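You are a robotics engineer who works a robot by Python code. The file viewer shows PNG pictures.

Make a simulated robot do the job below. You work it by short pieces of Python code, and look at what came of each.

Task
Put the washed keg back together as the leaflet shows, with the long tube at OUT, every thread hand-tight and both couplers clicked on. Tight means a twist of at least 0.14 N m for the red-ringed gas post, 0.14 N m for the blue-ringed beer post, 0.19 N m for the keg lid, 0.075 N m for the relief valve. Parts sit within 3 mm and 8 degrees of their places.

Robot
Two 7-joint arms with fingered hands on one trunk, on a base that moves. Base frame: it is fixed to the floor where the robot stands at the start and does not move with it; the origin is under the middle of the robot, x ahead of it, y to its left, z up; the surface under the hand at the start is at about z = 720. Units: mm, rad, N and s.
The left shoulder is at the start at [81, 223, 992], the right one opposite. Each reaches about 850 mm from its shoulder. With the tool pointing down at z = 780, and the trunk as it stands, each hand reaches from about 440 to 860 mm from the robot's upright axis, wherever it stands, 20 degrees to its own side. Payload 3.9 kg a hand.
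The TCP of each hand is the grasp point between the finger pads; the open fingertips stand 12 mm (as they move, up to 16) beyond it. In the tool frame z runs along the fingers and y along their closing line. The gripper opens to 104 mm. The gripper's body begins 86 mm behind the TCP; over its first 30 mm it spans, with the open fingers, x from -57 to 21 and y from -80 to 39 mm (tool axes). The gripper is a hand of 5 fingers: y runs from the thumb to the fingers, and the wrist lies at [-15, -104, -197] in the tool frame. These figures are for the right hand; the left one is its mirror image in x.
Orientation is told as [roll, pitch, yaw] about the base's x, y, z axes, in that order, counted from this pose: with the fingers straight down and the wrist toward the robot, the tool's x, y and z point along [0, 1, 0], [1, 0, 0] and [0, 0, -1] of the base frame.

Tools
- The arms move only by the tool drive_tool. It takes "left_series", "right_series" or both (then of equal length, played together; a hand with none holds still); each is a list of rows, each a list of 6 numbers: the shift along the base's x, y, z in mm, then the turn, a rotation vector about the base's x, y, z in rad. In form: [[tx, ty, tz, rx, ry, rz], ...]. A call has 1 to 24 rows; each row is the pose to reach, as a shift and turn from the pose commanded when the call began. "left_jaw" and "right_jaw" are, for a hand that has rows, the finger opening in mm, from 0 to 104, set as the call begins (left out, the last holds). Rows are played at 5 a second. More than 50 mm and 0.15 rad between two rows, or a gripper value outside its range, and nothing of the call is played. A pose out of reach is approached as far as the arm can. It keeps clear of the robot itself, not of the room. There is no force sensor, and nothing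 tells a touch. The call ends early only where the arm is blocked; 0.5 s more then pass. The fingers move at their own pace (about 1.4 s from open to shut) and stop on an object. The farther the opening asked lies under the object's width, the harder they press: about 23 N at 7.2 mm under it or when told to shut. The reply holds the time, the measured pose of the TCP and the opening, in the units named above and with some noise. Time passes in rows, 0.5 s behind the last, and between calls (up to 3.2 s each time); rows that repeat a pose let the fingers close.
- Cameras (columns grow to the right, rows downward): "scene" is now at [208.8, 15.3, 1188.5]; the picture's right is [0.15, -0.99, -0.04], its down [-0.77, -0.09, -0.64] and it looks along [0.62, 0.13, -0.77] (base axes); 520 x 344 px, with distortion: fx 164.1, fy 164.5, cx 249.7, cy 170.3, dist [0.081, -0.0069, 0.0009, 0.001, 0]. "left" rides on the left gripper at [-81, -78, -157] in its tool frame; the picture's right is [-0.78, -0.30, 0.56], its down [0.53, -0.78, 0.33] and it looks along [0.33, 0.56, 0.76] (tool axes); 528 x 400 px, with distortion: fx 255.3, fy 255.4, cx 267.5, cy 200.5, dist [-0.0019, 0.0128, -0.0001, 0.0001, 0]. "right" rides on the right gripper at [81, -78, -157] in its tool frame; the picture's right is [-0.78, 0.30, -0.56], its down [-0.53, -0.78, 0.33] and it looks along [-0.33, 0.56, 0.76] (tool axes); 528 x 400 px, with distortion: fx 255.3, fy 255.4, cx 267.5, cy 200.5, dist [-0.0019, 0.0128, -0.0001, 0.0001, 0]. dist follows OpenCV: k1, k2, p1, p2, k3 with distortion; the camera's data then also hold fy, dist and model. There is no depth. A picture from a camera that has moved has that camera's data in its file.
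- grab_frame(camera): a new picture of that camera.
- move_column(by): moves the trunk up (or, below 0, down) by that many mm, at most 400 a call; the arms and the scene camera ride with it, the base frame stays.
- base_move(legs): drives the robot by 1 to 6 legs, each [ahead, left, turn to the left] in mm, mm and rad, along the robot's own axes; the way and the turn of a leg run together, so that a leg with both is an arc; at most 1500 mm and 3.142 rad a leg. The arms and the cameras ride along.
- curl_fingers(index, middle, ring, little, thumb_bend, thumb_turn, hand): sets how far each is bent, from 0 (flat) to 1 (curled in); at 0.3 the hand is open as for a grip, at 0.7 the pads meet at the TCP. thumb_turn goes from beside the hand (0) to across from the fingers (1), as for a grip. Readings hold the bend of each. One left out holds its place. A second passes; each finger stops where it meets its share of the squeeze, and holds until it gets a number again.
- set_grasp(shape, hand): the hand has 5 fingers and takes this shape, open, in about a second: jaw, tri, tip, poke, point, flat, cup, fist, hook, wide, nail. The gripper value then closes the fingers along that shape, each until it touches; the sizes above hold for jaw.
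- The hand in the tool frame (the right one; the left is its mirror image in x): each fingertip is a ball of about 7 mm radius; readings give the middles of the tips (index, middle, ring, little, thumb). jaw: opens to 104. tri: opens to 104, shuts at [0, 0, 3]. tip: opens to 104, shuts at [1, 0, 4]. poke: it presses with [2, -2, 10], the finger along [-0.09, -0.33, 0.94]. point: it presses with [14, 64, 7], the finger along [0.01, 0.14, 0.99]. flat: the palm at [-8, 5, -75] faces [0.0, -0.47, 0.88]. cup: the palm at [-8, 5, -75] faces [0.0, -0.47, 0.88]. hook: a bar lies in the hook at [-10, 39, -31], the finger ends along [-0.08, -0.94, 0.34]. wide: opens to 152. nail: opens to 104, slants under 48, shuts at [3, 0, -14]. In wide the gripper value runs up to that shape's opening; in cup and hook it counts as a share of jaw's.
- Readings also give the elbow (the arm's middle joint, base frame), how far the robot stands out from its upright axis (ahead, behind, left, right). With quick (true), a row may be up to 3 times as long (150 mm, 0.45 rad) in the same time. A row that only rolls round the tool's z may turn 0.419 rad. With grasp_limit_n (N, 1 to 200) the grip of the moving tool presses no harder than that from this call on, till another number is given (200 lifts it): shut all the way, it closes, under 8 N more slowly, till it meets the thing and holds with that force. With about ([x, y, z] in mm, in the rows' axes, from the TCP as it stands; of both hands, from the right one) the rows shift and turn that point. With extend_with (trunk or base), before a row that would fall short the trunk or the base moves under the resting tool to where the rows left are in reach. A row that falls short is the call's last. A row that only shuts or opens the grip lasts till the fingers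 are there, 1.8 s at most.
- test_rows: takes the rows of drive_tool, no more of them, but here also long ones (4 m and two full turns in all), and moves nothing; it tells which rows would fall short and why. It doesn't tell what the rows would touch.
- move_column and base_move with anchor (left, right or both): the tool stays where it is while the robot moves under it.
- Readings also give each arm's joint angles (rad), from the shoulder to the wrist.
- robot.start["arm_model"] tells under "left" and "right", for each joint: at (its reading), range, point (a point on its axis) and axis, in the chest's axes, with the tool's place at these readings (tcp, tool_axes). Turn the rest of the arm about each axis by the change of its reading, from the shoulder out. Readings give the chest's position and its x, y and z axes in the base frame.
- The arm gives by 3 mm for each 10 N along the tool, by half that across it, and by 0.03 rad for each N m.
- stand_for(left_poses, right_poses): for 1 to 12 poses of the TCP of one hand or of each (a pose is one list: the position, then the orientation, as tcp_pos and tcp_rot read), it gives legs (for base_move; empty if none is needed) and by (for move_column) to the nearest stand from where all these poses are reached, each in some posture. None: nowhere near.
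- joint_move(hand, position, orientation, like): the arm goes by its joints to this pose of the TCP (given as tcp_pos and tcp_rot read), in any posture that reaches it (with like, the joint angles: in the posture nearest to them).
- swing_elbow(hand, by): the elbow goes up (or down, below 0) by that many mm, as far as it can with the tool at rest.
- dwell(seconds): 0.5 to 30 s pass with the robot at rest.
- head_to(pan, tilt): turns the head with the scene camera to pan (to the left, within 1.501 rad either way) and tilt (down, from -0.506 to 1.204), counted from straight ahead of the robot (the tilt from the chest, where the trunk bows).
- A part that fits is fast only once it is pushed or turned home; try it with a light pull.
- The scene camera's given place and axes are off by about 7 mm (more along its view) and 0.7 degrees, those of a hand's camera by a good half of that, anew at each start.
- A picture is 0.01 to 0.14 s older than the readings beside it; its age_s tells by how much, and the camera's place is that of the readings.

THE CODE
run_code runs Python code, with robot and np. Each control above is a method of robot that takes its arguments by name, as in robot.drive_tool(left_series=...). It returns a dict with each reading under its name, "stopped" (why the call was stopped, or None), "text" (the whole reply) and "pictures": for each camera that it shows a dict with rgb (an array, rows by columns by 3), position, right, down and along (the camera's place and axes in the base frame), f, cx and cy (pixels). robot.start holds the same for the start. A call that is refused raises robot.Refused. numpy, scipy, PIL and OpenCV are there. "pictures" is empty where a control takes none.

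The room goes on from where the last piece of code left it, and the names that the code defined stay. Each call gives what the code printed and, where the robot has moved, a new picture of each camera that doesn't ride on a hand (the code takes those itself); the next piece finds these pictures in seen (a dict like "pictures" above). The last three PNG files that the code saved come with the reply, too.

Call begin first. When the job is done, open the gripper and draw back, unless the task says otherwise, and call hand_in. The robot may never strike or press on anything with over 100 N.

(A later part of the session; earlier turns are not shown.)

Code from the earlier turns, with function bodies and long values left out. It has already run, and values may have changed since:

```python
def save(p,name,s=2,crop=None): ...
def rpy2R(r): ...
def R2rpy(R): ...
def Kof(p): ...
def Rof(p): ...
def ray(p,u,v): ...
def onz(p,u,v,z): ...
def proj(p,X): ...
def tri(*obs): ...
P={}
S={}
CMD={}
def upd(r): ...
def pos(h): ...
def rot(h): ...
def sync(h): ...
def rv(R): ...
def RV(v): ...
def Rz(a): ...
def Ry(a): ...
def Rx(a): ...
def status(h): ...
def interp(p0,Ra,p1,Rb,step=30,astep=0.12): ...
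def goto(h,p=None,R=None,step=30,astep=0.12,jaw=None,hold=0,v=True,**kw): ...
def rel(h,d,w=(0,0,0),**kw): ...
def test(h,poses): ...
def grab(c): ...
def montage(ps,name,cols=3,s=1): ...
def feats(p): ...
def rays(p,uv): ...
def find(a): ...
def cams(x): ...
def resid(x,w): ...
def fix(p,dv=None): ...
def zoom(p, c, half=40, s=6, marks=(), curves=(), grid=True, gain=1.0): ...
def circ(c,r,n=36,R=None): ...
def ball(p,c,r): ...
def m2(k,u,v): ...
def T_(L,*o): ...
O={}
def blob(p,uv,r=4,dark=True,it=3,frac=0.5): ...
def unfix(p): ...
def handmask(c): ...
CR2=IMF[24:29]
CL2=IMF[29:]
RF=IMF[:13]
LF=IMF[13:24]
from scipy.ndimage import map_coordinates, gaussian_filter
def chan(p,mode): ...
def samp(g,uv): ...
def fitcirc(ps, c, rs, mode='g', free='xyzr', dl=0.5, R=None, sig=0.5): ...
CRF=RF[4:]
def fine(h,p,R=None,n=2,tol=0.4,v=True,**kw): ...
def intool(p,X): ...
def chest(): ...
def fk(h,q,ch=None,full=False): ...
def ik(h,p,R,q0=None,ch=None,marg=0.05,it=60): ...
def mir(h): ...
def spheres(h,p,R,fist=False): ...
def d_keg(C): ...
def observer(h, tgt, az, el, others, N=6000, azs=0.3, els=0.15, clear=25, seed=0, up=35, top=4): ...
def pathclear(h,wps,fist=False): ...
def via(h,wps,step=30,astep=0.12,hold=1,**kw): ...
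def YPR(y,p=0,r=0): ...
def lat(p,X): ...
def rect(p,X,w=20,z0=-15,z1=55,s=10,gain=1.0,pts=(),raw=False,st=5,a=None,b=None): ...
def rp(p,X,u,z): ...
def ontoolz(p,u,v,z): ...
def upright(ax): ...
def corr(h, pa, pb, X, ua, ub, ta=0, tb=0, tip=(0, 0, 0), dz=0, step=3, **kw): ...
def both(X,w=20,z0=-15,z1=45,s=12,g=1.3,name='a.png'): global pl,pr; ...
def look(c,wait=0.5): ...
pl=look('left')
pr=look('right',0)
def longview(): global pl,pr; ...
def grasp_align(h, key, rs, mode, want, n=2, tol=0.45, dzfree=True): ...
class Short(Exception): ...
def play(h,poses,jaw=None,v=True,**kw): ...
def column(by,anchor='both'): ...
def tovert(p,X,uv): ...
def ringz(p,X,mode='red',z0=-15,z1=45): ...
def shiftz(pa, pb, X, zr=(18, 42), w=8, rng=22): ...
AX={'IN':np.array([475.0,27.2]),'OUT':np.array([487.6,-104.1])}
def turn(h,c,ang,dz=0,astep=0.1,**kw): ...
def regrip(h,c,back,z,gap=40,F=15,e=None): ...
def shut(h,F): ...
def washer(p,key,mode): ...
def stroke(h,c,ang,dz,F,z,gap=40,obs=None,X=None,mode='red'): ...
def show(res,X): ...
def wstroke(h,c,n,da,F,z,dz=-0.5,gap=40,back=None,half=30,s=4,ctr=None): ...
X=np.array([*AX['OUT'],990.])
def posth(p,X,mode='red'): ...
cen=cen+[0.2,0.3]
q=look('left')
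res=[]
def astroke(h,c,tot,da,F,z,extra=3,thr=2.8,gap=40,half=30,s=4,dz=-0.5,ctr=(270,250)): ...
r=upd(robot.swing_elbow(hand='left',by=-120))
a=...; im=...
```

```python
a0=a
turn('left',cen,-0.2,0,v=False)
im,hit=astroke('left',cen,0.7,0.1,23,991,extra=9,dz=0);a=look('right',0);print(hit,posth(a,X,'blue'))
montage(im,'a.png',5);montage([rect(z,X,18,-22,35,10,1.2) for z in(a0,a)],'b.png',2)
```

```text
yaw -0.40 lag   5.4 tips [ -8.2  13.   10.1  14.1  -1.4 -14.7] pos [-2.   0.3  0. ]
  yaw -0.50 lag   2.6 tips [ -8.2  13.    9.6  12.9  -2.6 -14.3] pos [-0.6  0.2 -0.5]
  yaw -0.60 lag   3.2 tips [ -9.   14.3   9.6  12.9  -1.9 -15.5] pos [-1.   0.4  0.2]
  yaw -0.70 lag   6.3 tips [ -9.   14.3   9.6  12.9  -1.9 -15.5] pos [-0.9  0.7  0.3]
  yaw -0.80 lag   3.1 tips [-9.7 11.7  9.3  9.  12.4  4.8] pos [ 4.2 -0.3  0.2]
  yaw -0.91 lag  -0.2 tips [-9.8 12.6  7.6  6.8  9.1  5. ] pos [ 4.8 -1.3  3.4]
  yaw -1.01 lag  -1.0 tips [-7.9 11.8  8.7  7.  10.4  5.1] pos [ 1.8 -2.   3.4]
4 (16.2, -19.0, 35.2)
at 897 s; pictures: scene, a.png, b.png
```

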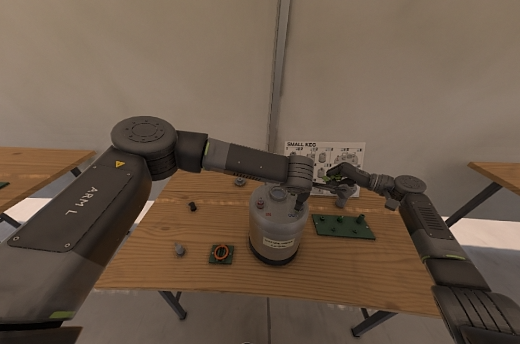

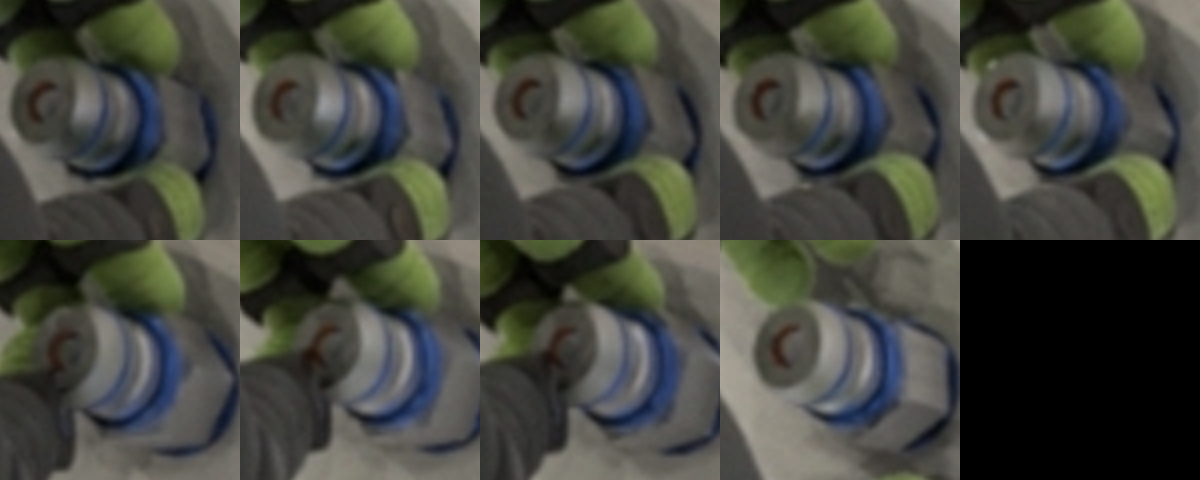

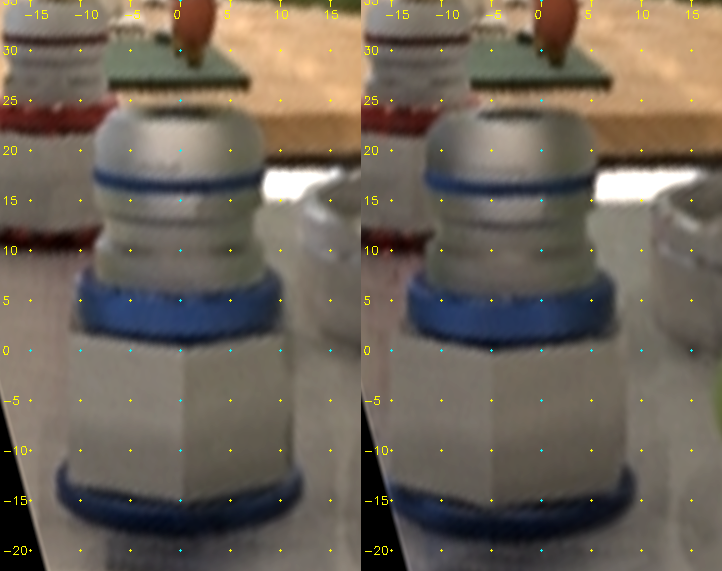

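```python
rel('left',[0,0,60],step=10)
X=np.array([473,31,990.])
via('left',[(X+[0,0,60],YPR(-0.3)),(X+[0,0,45],YPR(-0.3))],step=20)
q=look('left');a=look('right',0)
montage([rect(q,X,20,-25,45,10,1.4),rect(a,X,20,-25,45,10,1.2)],'a.png',2);print(lat(q,X),lat(a,X),q['tcp'])
```

```text
left t 898.6 pos [ 490.4  -99.7 1051.5] rpy [-0.009  0.    -0.306] gap 41.3 err [-0.   0.7  0.5] [-0.009  0.003  0.001] stopped None
left t 900.8 pos [ 474.1   32.4 1037.7] rpy [-0.009  0.    -0.306] gap 41.3 err [1.1 1.4 2.7] [-0.009  0.003 -0.006] stopped None
[ 0.477 -0.879  0.   ] [0.999 0.044 0.   ] [ 472.017   31.996 1036.247]
at 901 s; pictures: scene, a.png
```

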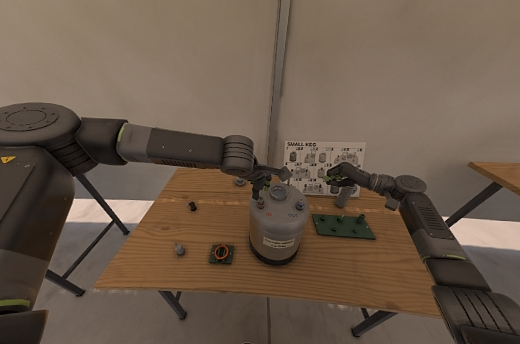

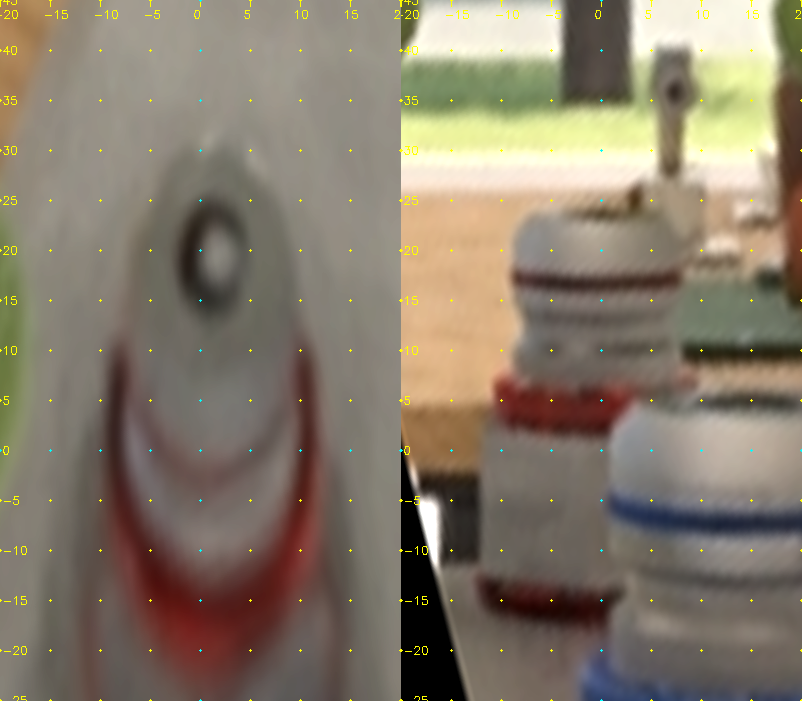

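```python
AX['IN']=np.array([472.2,29.1]);X=np.array([*AX['IN'],990.]);cen=AX['IN']+[0.2,-0.2];Rn=YPR(-0.11)
via('left',[(np.r_[cen,1030]-Rn@[0.3,0.7,0],Rn),(np.r_[cen,990.5]-Rn@[0.3,0.7,0],Rn)],step=8)
q0=look('left');a0=look('right',0)
montage([rect(q0,X,18,-25,35,10,1.3),zoom(q0,(270,250),40,7,gain=1.4)],'b.png',2);print(intool(q0,X))
```

```text
left t 903.3 pos [470.4  30.2 990.6] rpy [-0.005 -0.001 -0.113] gap 41.3 err [-1.3  1.5  0.1] [-0.005 -0.    -0.003] stopped None
[-0.03   1.96   2.436]
at 904 s; pictures: scene, b.png
```

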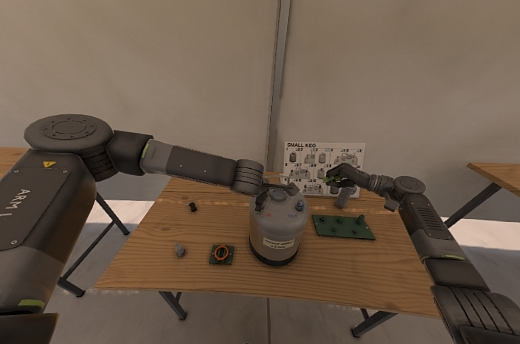

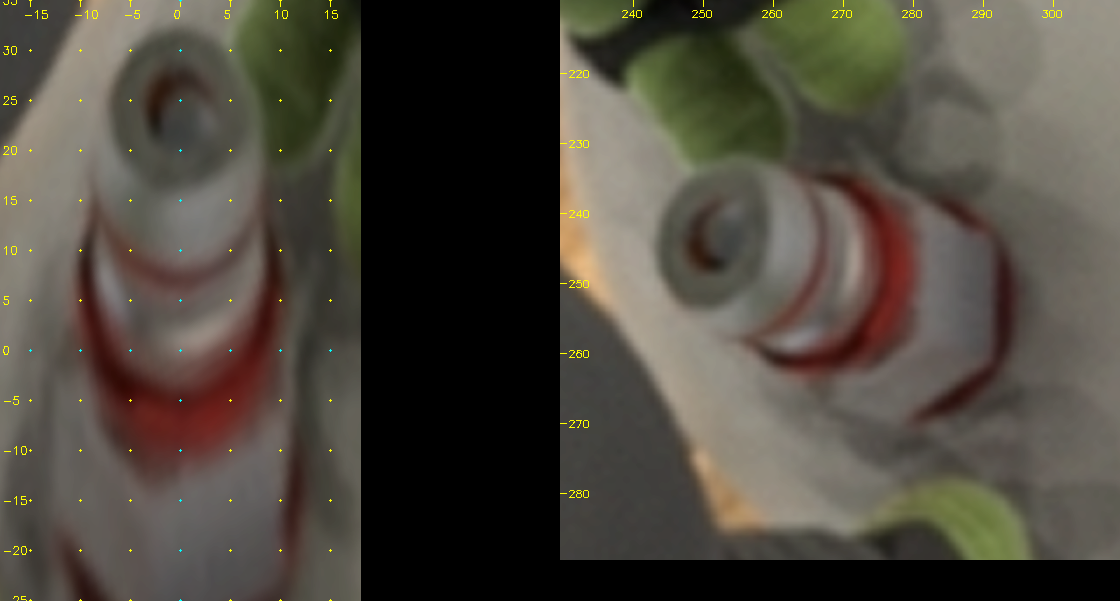

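```python
rel('left',[0.5,0,-1],v=False)
im,hit=astroke('left',cen,0.42,0.07,23,990,extra=9,dz=0);q=look('left',0)
montage(im,'a.png',4);montage([rect(z,X,18,-25,35,10,1.3) for z in(q0,q)],'b.png',2)
```

```text
yaw -0.18 lag  -3.0 tips [ -8.5  12.6   8.5  15.3  -0.7 -14.5] pos [-0.8 -0.6  1.4]
  yaw -0.25 lag   0.4 tips [ -8.5  12.6   8.5  15.3  -1.4 -15.6] pos [-1.2  0.6  1.3]
  yaw -0.32 lag   1.3 tips [ -7.5  12.6   9.3  14.5  -2.9 -15.1] pos [0.5 0.3 0.9]
  yaw -0.39 lag   2.5 tips [ -7.5  12.6   9.9  14.3  -2.  -14.2] pos [-1.   0.5  1.6]
  yaw -0.45 lag   6.3 tips [ -7.5  12.6   9.9  14.3  -4.  -13.6] pos [0.  1.9 0.7]
  yaw -0.53 lag   4.6 tips [ -7.5  12.6  10.1  12.9  -4.  -13.6] pos [-0.8  0.8  1.1]
at 915 s; pictures: scene, a.png, b.png
```

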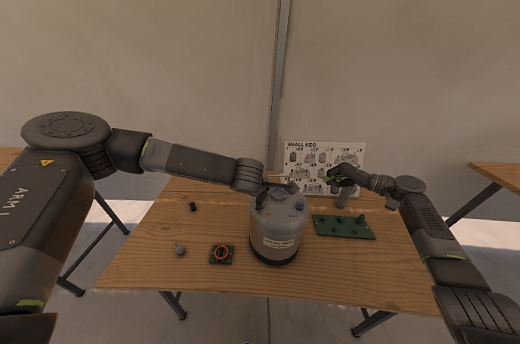

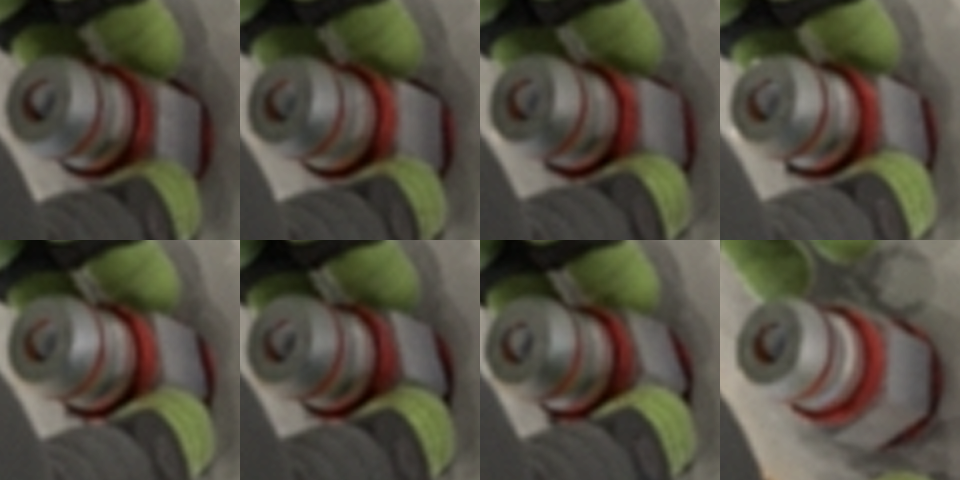

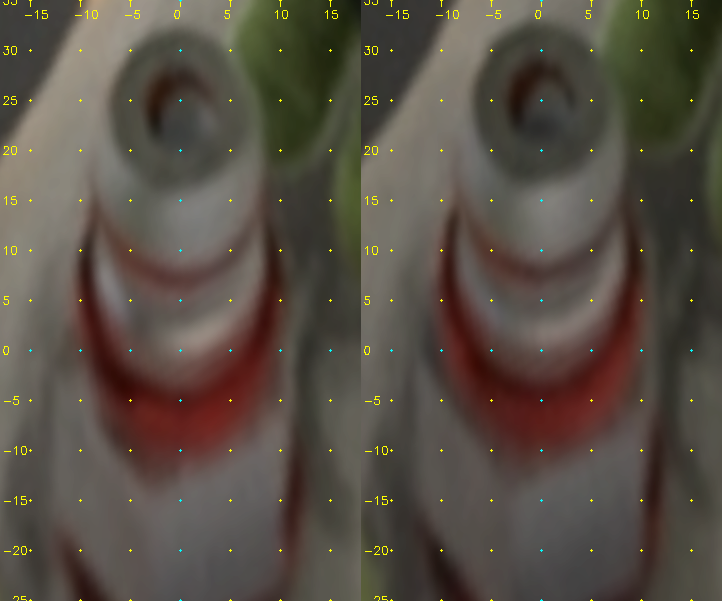

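```python
rel('left',[0,0,70],step=10)
VM=[]
for p_,R_ in[([560,30,1070],YPR(-0.6)),([590,0,1075],YPR(-0.9,-0.4)),([560,60,1070],YPR(-1.0,-0.7,0.1))]:
    w=[(np.array(p_,float),R_)]
    if pathclear('left',w)>25: via('left',w);VM.append(look('left'))
VM.append(look('right',0))
M0=np.array([536,-30,989.])
montage([zoom(q,proj(q,M0),60,4,gain=1.3) for q in VM],'a.png',4)
vf=[P['r4'],P['r5'],P['r3']];vf=[RF[2],RF[3],CRF[1],CRF[3],CRF[5],CR2[2]]
montage([rect(q,[771.7,-379,720],35,-20,180,4,1.3,st=10) for q in vf],'b.png',6)
```

```text
left t 917.2 pos [ 473.1   28.5 1061.3] rpy [-0.007  0.001 -0.115] gap 40.1 err [ 0.9 -0.2  1.3] [-0.007  0.002 -0.005] stopped None
clear keg 46 other 195
left t 918.8 pos [ 558.1   29.9 1072.4] rpy [-0.009 -0.003 -0.603] gap 40.1 err [-1.9 -0.1  2.4] [-0.009  0.003 -0.003] stopped None
clear keg 44 other 164
left t 920.7 pos [ 588.6    0.3 1076.9] rpy [-0.001 -0.403 -0.906] gap 40.1 err [-1.4  0.3  1.9] [-0.003 -0.001 -0.006] stopped None
clear keg 44 other 180
left t 922.8 pos [ 559.7   61.5 1070.1] rpy [ 0.094 -0.697 -0.999] gap 40.1 err [-0.3  1.5  0.1] [ 0.     0.005 -0.003] stopped None
at 923 s; pictures: scene, a.png, b.png
```

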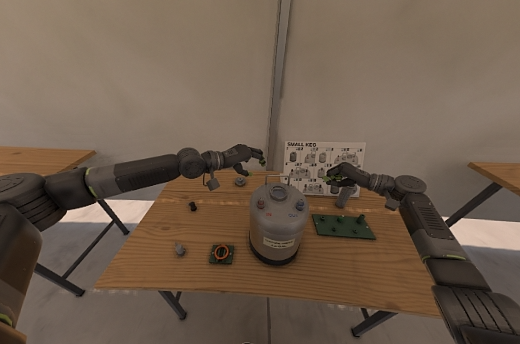

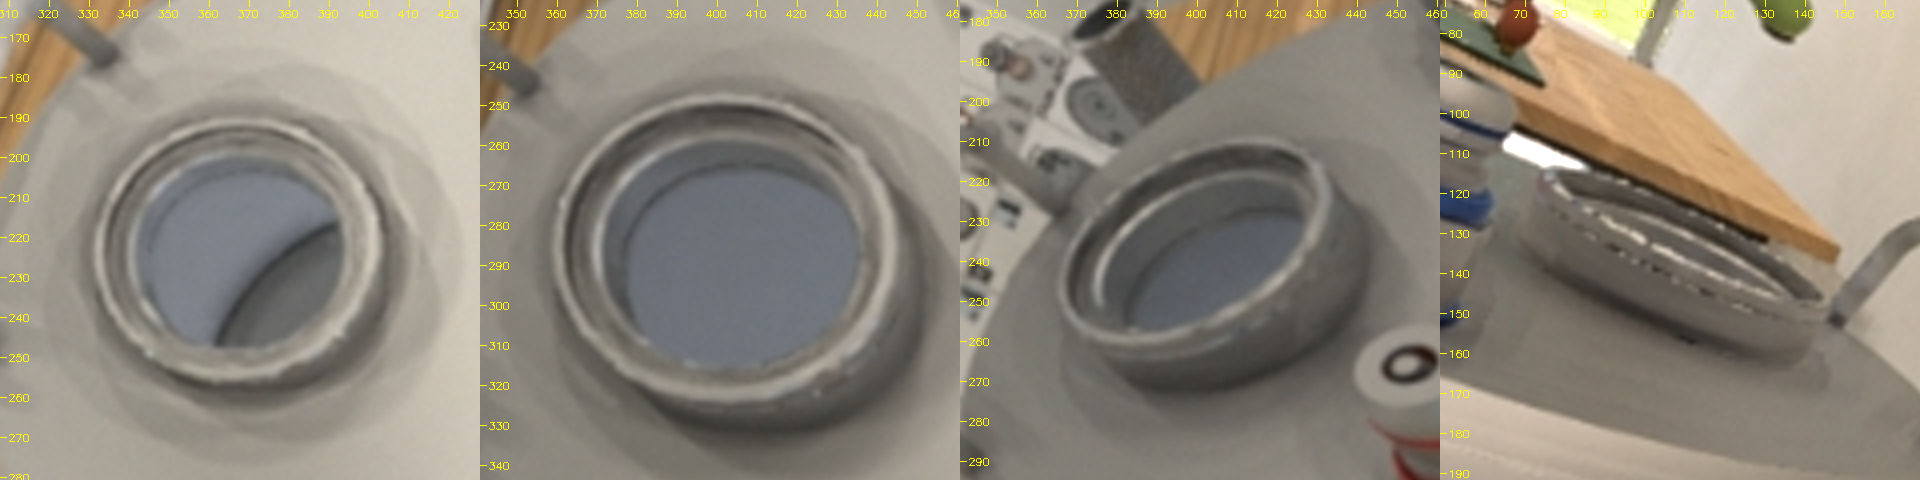

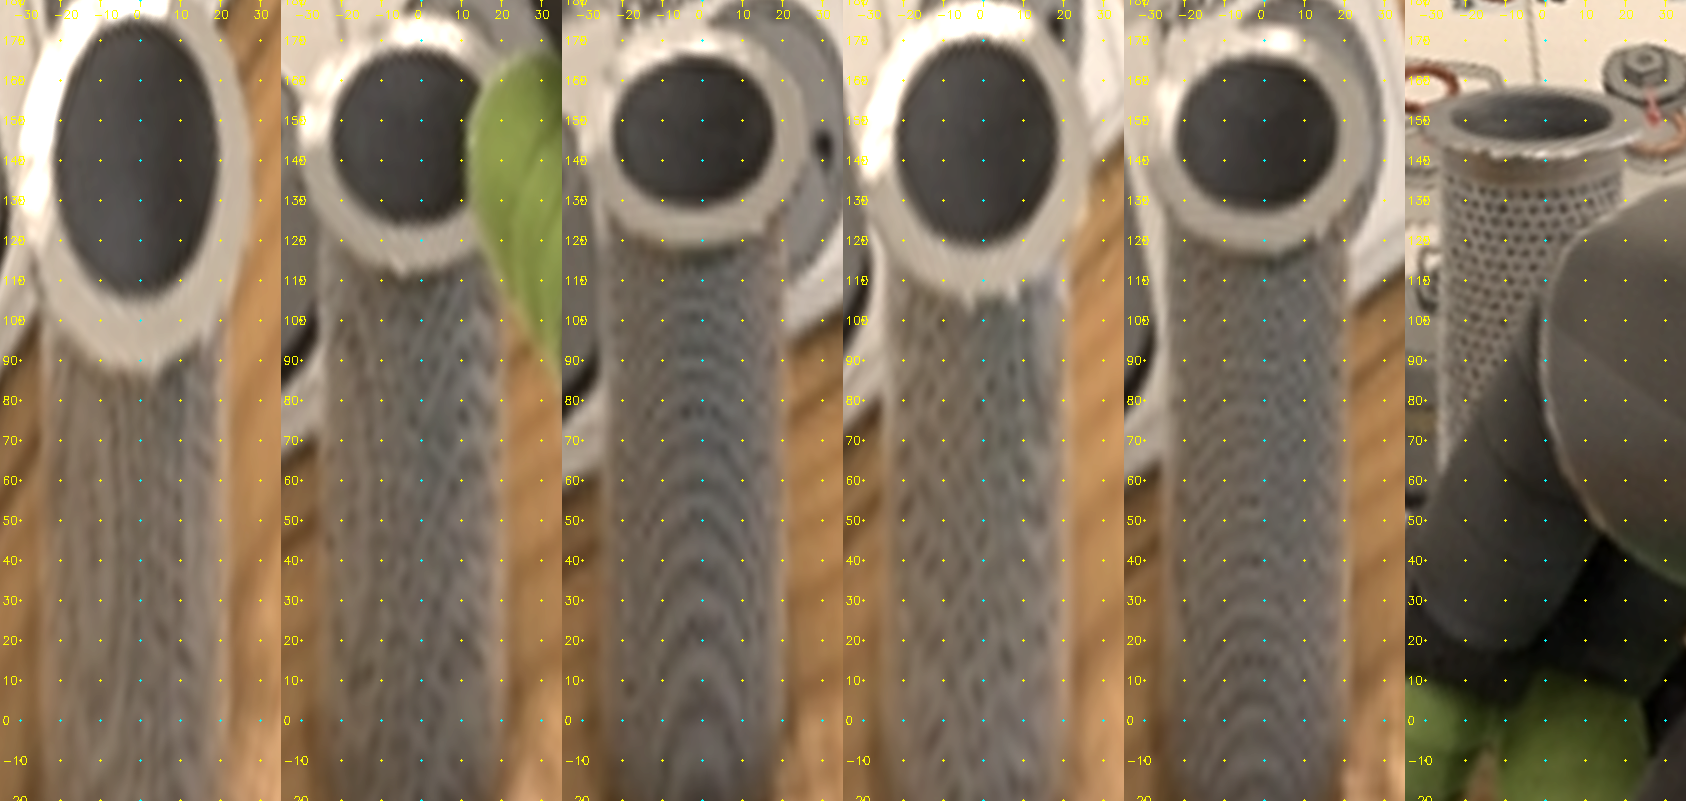

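```python
a=fitcirc(vf,[770,-376,871],[(20,1)]);print('filter bore',a);O['mesh']=a[0]
def top(p,X,w=40,s=6,g=1.3,pts=()): return rect(p,X,w,-w,w,s,g,pts,st=10,a=[0,-1,0],b=[1,0,0])
a=fitcirc(VM[:3],[536,-27,990],[(28.5,1),(31,-1)]);print('rim',a);O['mouth']=a[0]
a=fitcirc(VM[:3],O['mouth']-[0,0,5],[(23.5,1)],free='zr');print('ledge',a)
a=fitcirc([CL2[6],LF[0],LF[1],LF[4],LF[10]],[408.5,176,741],[(23,1),(30,-1)],'red');print('ring',a);O['ring']=a[0]
montage([top(q,O['mouth']) for q in VM[:3]]+[top(vf[0],O['mesh']),top(CL2[6],O['ring']),rect(VM[3],O['mouth'],40,-40,40,6,1.3,st=10)],'a.png',3)
```

```text
filter bore (array([ 768.981, -375.218,  872.05 ]), array([20.115]), np.float64(3.2360409444492078))
rim (array([534.036, -27.468, 990.389]), array([33.577, 27.028]), np.float64(2.3259488159019246))
ledge (array([534.036, -27.468, 990.432]), array([23.998]), np.float64(0.9859664169528073))
ring (array([410.771, 176.031, 742.074]), array([20.568, 28.648]), np.float64(5.367472714123936))
at 923 s; pictures: a.png
```

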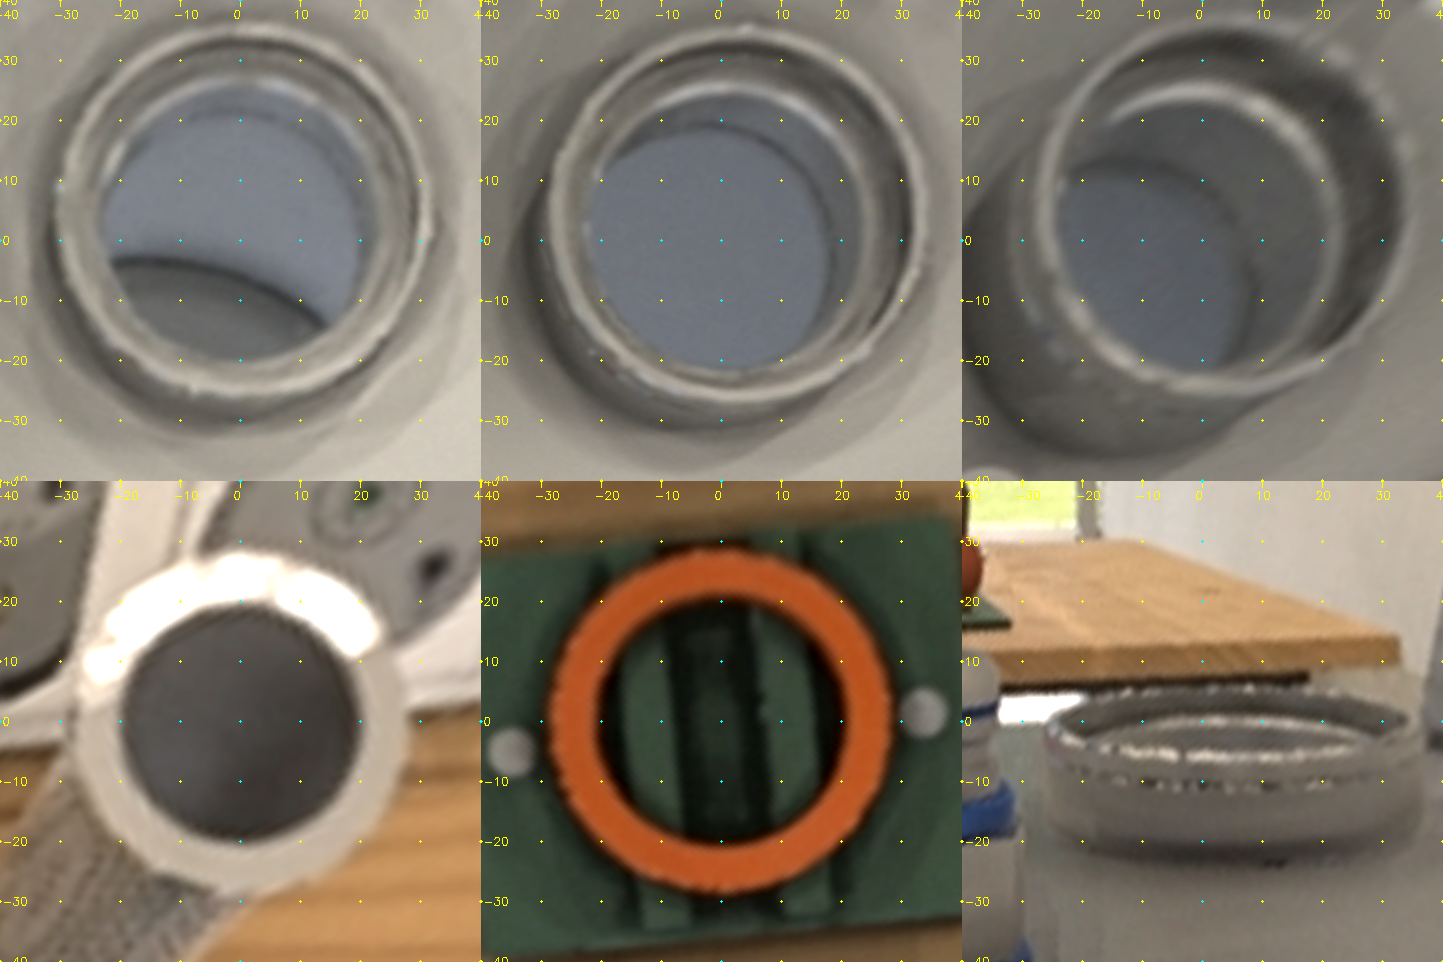

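```python
a=fitcirc(VM[:3],[538.3,-27.5,991.5],[(28.8,1),(31.2,-1)],free='xyz');print('rim',a);O['mouth']=a[0]
a=fitcirc(VM[1:3],O['mouth']-[0,0,6],[(23.2,1),(25.2,-1)],free='z');print('ledge',a)
montage([top(q,O['mouth'],pts=[circ(O['mouth'],28.8),circ(a[0],23.2)]) for q in VM[:3]]+[rect(VM[3],O['mouth'],40,-40,40,6,1.3,st=10,pts=[circ(O['mouth'],30)]),rect(CL2[6],O['ring'],40,-60,20,6,1.3,st=10),rect(LF[10],O['ring'],40,-60,20,6,1.3,st=10)],'a.png',3)
```

```text
rim (array([537.58 , -28.599, 993.081]), array([28.8, 31.2]), np.float64(3.866672113096417))
ledge (array([537.58 , -28.599, 987.77 ]), array([23.2, 25.2]), np.float64(1.8645813038009682))
at 923 s; pictures: a.png
```

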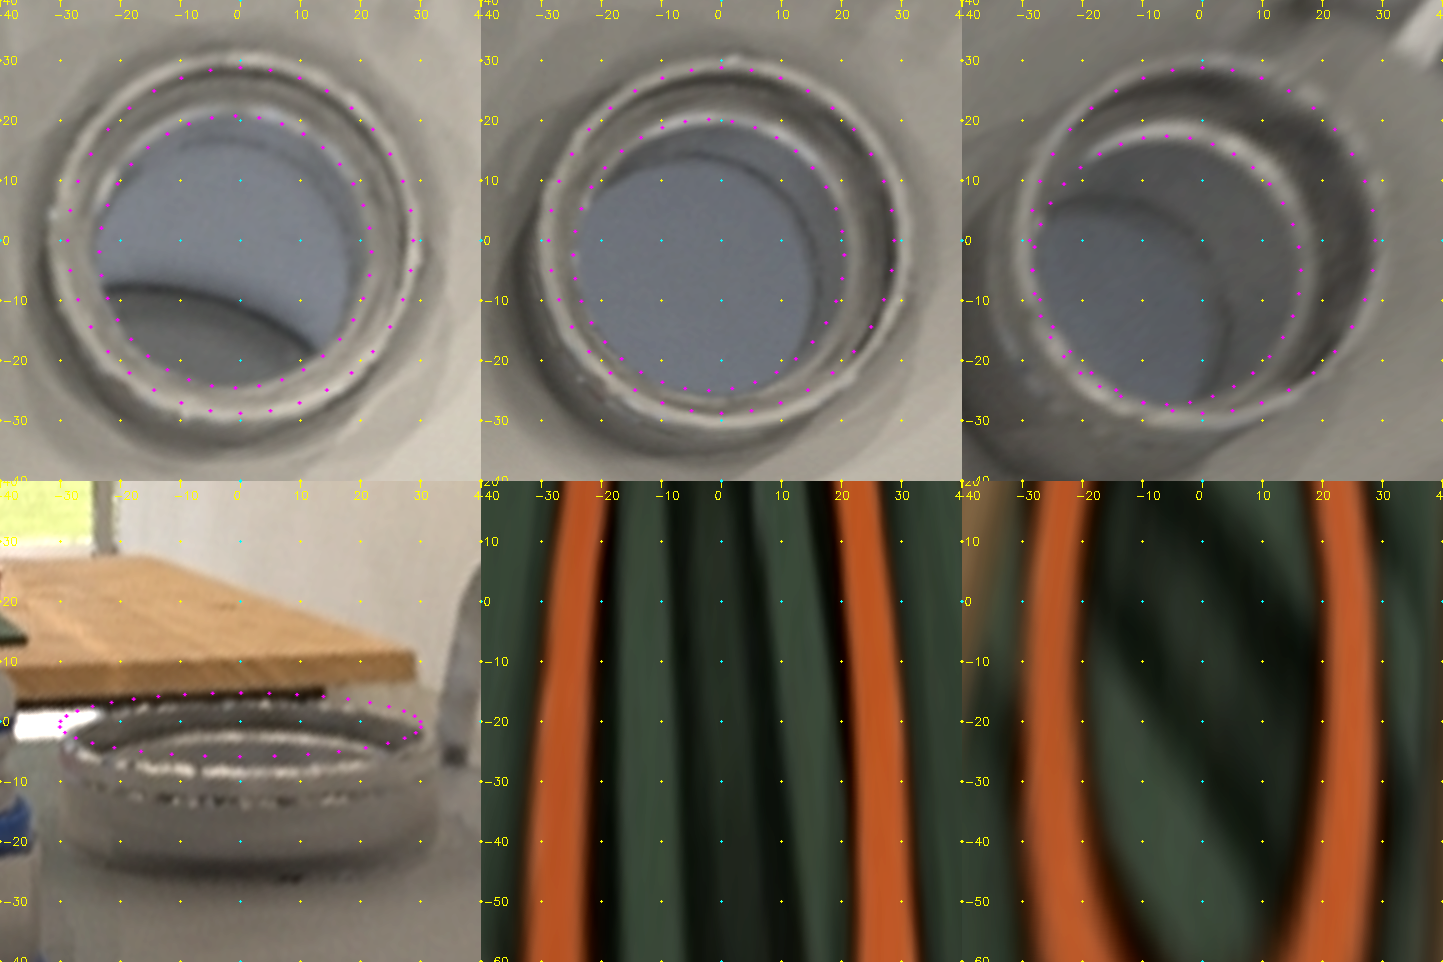

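```python
O['mouth']=np.array([538.6,-29.6,991.]);KEG=np.array([510.5,-32.5])
via('left',[([560,250,1080],YPR(-0.7,-0.4))])
via('right',[([630,-280,1020],YPR(0.7,-0.4)),([680,-350,1000],YPR(0.0))])
column(-210)
upd(robot.set_grasp(shape='tri',hand='right'))
Rg=YPR(0.0)
w=[(O['mesh']+[0,0,70],Rg),(O['mesh']+[0,0,25],Rg)]
test('right',w+[(O['mesh']+[0,0,-5],Rg)]);print(S['right_elbow'],S['left_elbow'])
```

```text
left t 926.0 pos [ 559.6  249.5 1080.7] rpy [-0.003 -0.399 -0.702] gap 40.1 err [-0.4 -0.5  0.7] [-0.001  0.003 -0.003] stopped None
right t 929.8 pos [ 681.5 -348.4 1001.2] rpy [-0.005  0.003  0.003] gap 0.0 err [1.5 1.6 1.2] [-0.005  0.003  0.003] stopped None
column None [-100.0, 292.0] [ 559.5  250.2 1083.4] [ 681.9 -348.4 1002.1]
every row is in reach
right fingertips at the last pose, as now bent (base frame): [[821.0, -367.0, 861.0], [824.0, -385.0, 861.0], [759.0, -401.0, 924.0], [759.0, -413.0, 930.0], [712.0, -372.0, 864.0]]
[363.6, -411.9, 988.4] [241.2, 505.6, 1034.1]
at 935 s; pictures: scene
```

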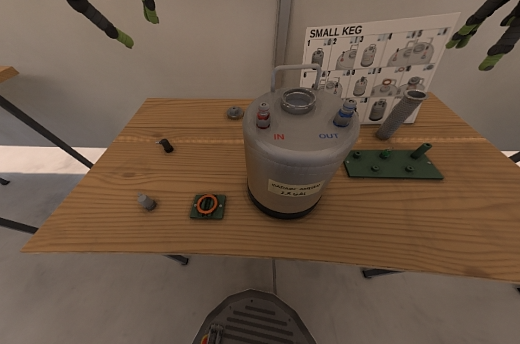

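```python
via('right',w,step=20,jaw=84)
print(S['right_finger_gap'])
p,X=grasp_align('right','mesh',[(20.1,1)],'g',[0,0.3,22],n=1)
p0,X=grasp_align('right','mesh',[(20.1,1)],'g',[0,0.3,-5],n=2,tol=0.9)
print(p0['tips'][[0,1,4]])
montage([zoom(q,proj(q,q['tcp']),90,4,marks=[proj(q,q['tcp'])],curves=[proj(q,circ(X,20.1))],gain=1.3) for q in(p,p0)],'a.png',2)
```

```text
right t 937.3 pos [ 769.9 -375.2  897.9] rpy [ 0.     0.002 -0.001] gap 83.4 err [0.9 0.  0.9] [ 0.     0.002 -0.001] stopped None
83.4
  seen [ 768.314 -376.275  872.05 ] score 4.3 tool [-0.114 -0.895 24.418]
  seen [ 768.957 -376.289  872.05 ] score 3.8 tool [-0.173  1.233 23.338]
  seen [ 768.977 -376.233  872.05 ] score 3.9 tool [-0.231  1.223 23.345]
  seen [ 769.283 -377.081  872.05 ] score 2.6 tool [-0.011 -0.235 -5.518]
[[  9.3  49.7   4.5]
 [ -8.9  48.6   3.6]
 [  0.6 -50.    2.8]]
at 942 s; pictures: scene, a.png
```

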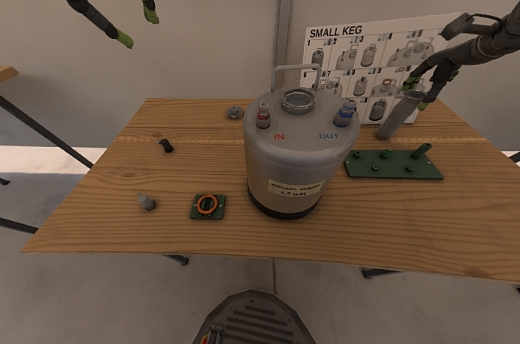

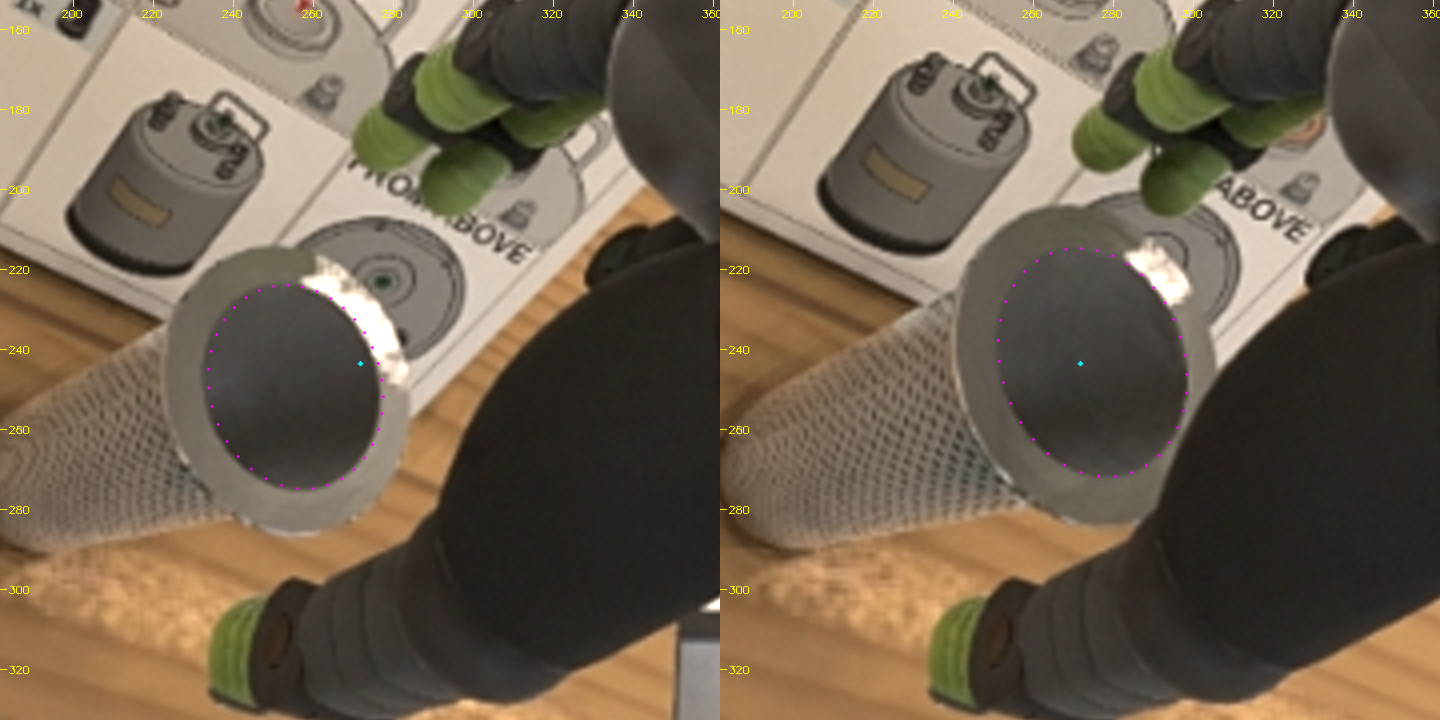

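```python
rel('right',[0,0,0],jaw=62,hold=2,grasp_limit_n=7)
rel('right',[0,0,0],jaw=0,hold=4,grasp_limit_n=7)
p1=look('right');print(p1['tips'][[0,1,4]])
rel('right',[0,0,20],step=4,hold=1)
p2=look('right');print(p2['tips'][[0,1,4]])
montage([zoom(q,(250,250),90,4,marks=[proj(q,q['tcp'])],gain=1.3) for q in(p1,p2)],'a.png',2)
```

```text
right t 943.2 pos [ 768.1 -376.2  866.8] rpy [ 0.002  0.002 -0.001] gap 62.7 err [-0.8 -0.7  0. ] [ 0.002  0.002 -0.001] stopped None
right t 945.8 pos [ 767.6 -376.6  867.2] rpy [ 0.002  0.002 -0.001] gap 39.6 err [-1.3 -1.1  0.4] [ 0.002  0.002 -0.001] stopped None
[[  8.1  26.4   3.8]
 [ -9.1  24.8   3.7]
 [ -0.3 -29.1   2.8]]
right t 947.7 pos [ 768.6 -375.9  886.9] rpy [ 0.     0.002 -0.001] gap 39.6 err [-0.3 -0.4  0.1] [ 0.     0.002 -0.001] stopped None
[[  8.1  26.4   3.8]
 [ -9.1  24.8   3.7]
 [ -0.3 -29.1   2.8]]
at 948 s; pictures: scene, a.png
```

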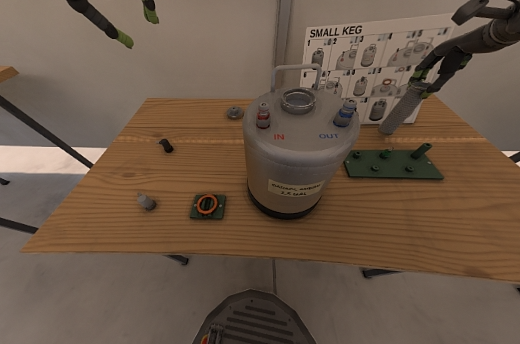

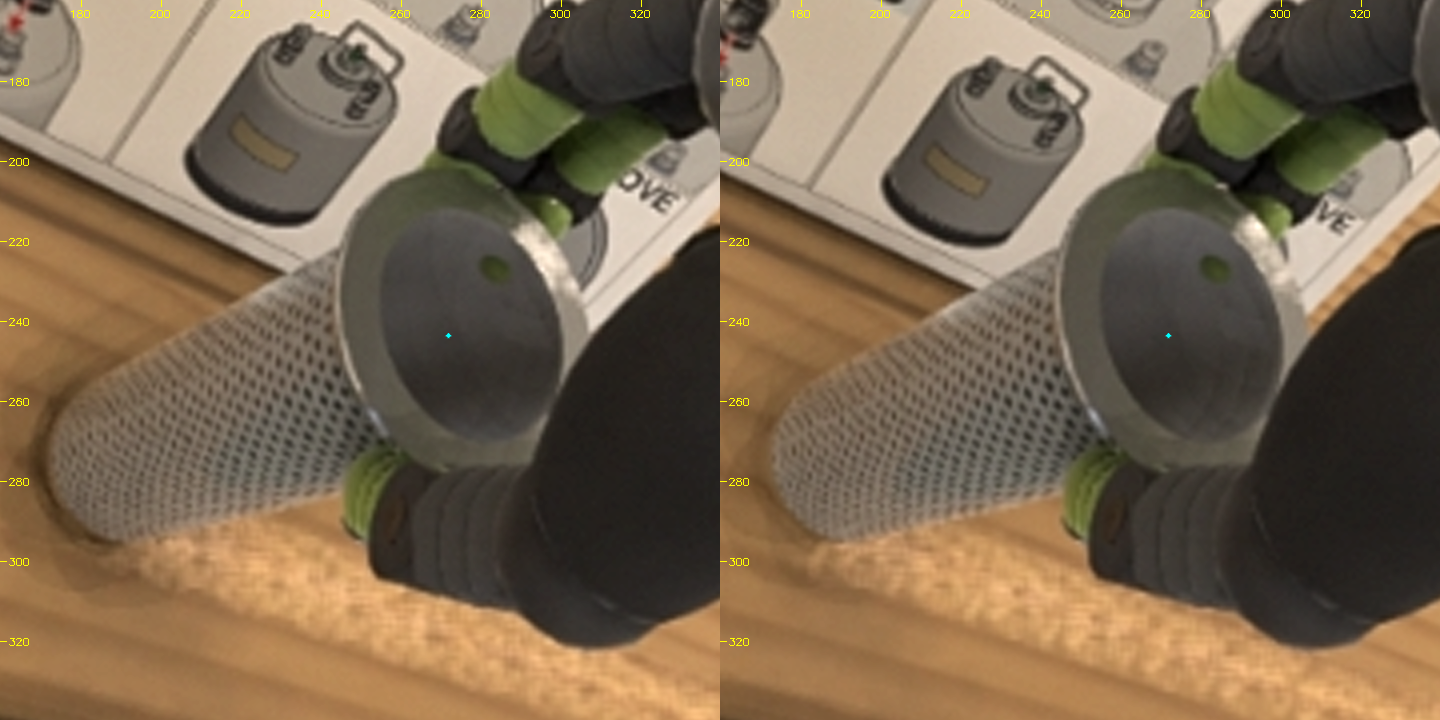

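```python
via('right',[([740,-365,960],Rg),([620,-310,1020],YPR(0.2))],step=15)
column(330)
Rg=YPR(0.5);M=O['mouth']
test('right',[([560,-260,1190],YPR(0.3)),(M+[0,0,190],Rg),(M+[0,0,15],Rg)])
ob=observer('left',M,1.45,0.25,[(M+[0,0,z],Rg) for z in(15,60,120,170)],N=50000,clear=45,top=5,up=55)
```

```text
right t 951.9 pos [ 619.8 -310.3 1019.5] rpy [0.    0.    0.194] gap 38.9 err [-0.2 -0.3 -0.5] [ 0.     0.    -0.006] stopped None
column None [-391.0, 0.0] [ 559.3  249.5 1081.1] [ 619.4 -310.1 1017.5]
every row is in reach
right fingertips at the last pose, as now bent (base frame): [[558.0, -9.0, 1003.0], [564.0, -26.0, 1003.0], [548.0, -54.0, 1072.0], [552.0, -65.0, 1078.0], [514.0, -44.0, 1004.0]]
[ 676.   20. 1030.] [-1.61 -0.7   0.54] d 185 az 1.62 el 0.32 clear 49 elbow [ 302.  283. 1134.]
[660.  64. 991.] [-0.86 -0.74 -0.2 ] d 208 az 1.72 el 0.36 clear 48 elbow [ 276.  328. 1111.]
[663.  57. 987.] [-0.99 -0.67 -0.21] d 217 az 1.60 el 0.39 clear 47 elbow [ 308.  282. 1148.]
[ 665.   57. 1006.] [-1.19 -0.77  0.02] d 221 az 1.63 el 0.34 clear 50 elbow [ 302.  294. 1140.]
[ 674.   52. 1016.] [-1.44 -0.94  0.31] d 213 az 1.61 el 0.17 clear 53 elbow [ 313.  249. 1150.]
at 957 s; pictures: scene
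```

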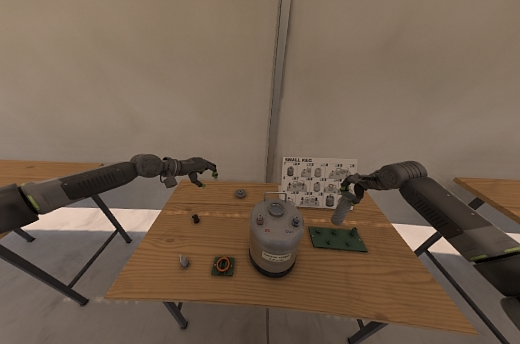

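```python
upd(robot.set_grasp(shape='fist',hand='left'))
OBS_M=(np.array([672,62,1020.]),YPR(-1.2,-0.85,0.05))
w=[([660,160,1050],YPR(-1.1,-0.7)),OBS_M]
if pathclear('left',w,True)>30: via('left',w)
w=[([580,-280,1190],YPR(0.3)),(M+[0,0,195],Rg),(M+[0,0,170],Rg)]
if pathclear('right',w)>30: via('right',w,step=15)
X=M;both(X,40,-20,100,6)
print(lat(pl,X),lat(pr,X))
montage([pl,pr],'b.png',2,1.4)
```

```text
clear keg 62 other 308
left t 961.7 pos [ 669.8   62.  1019.5] rpy [ 0.051 -0.852 -1.2  ] gap 96.0 err [-2.2  0.  -0.5] [-0.002 -0.001  0.001] stopped None
clear keg 140 other 131
right t 969.1 pos [ 539.2  -29.9 1164.4] rpy [0.    0.005 0.5  ] gap 39.3 err [ 0.6 -0.3  3.4] [-0.002  0.004  0.   ] stopped None
[-0.999 -0.046  0.   ] [-0.293 -0.956  0.   ]
at 970 s; pictures: scene, a.png, b.png
```

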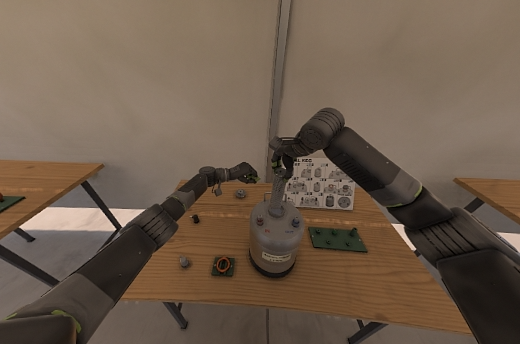

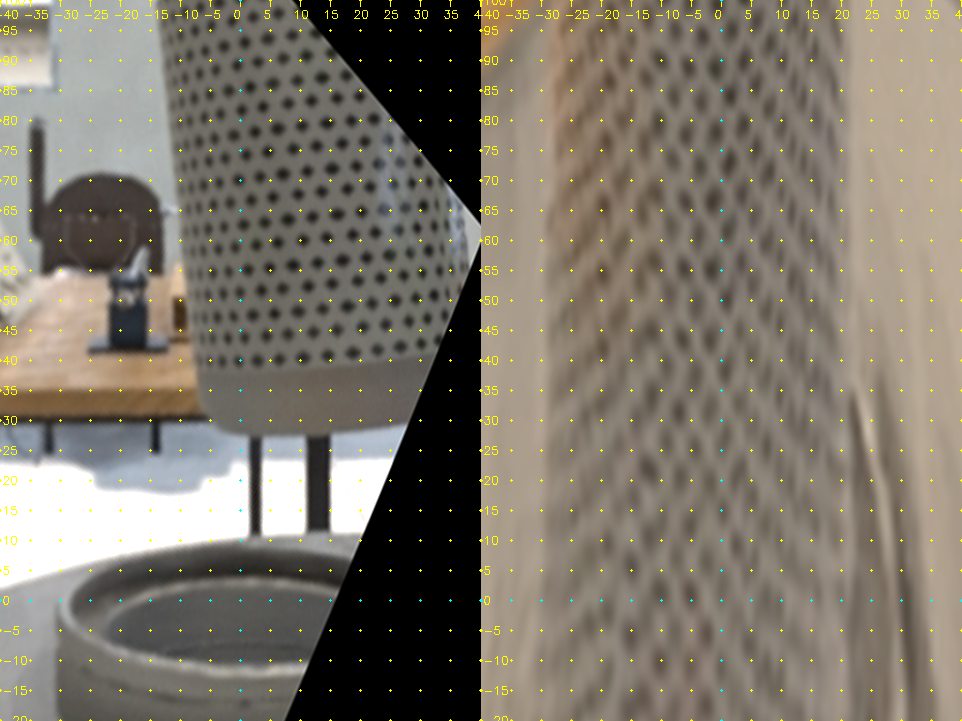

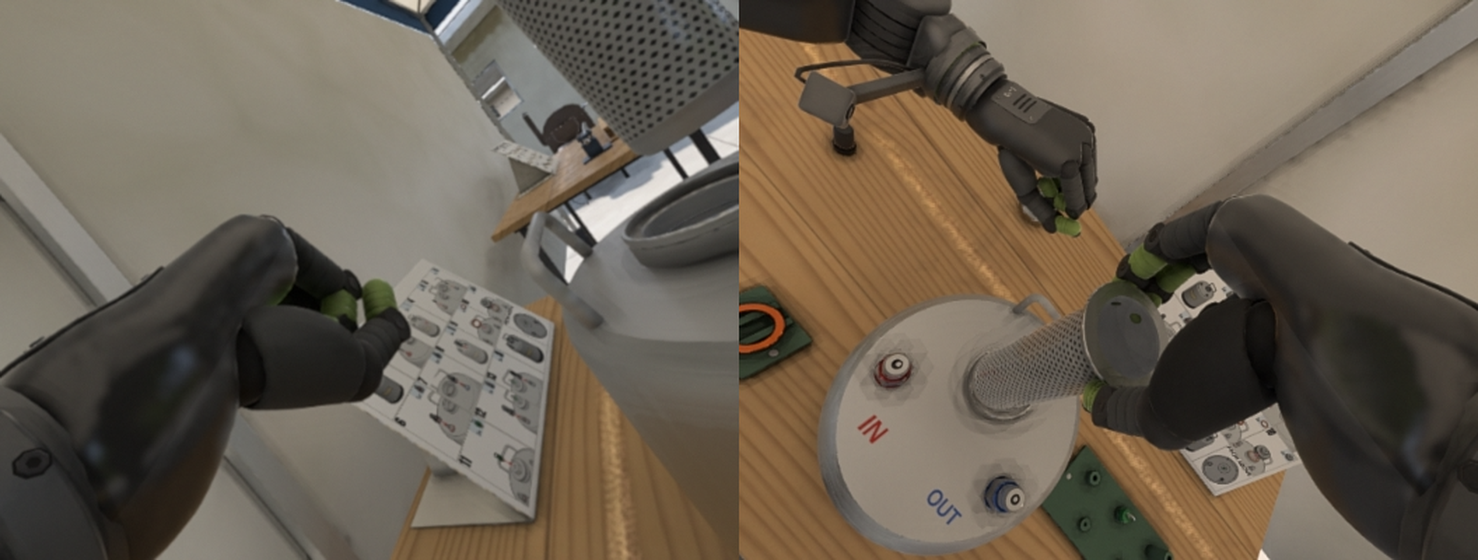

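```python
A=np.array([lat(pl,X)[:2],lat(pr,X)[:2]]);B=X+np.r_[np.linalg.solve(A,[15.3,-3.6]),31];Bt=intool(pr,B);print(B,Bt)
corr('right',pl,pr,X,15.3-0.3,-3.6,-0.097,0.015,Bt,dz=-12,step=4)
C=pl['position'];Rr=Rz(-0.13);p0,Rc=CMD['left']
w=[(C+Rr@(p0-C)+[0,15,0],Rr@Rc)]
if pathclear('left',w,True)>30: via('left',w);OBS_M=w[0]
both(X,40,-25,100,6)
```

```text
[ 522.888  -21.028 1022.   ] [ 15.608 -10.77  142.246]
shift [15.408 -8.478] turn [-0.046 -0.099  0.   ]
right t 971.6 pos [ 540.3  -31.2 1150.9] rpy [-0.087 -0.057  0.502] gap 39.8 err [0.5 0.3 0.7] [-0.003  0.007 -0.001] stopped None
clear keg 50 other 118
left t 972.7 pos [ 654.7   60.9 1022.4] rpy [ 0.049 -0.852 -1.324] gap 96.0 err [-0.5  1.4  2.4] [-0.002  0.     0.005] stopped None
at 973 s; pictures: scene, a.png
```

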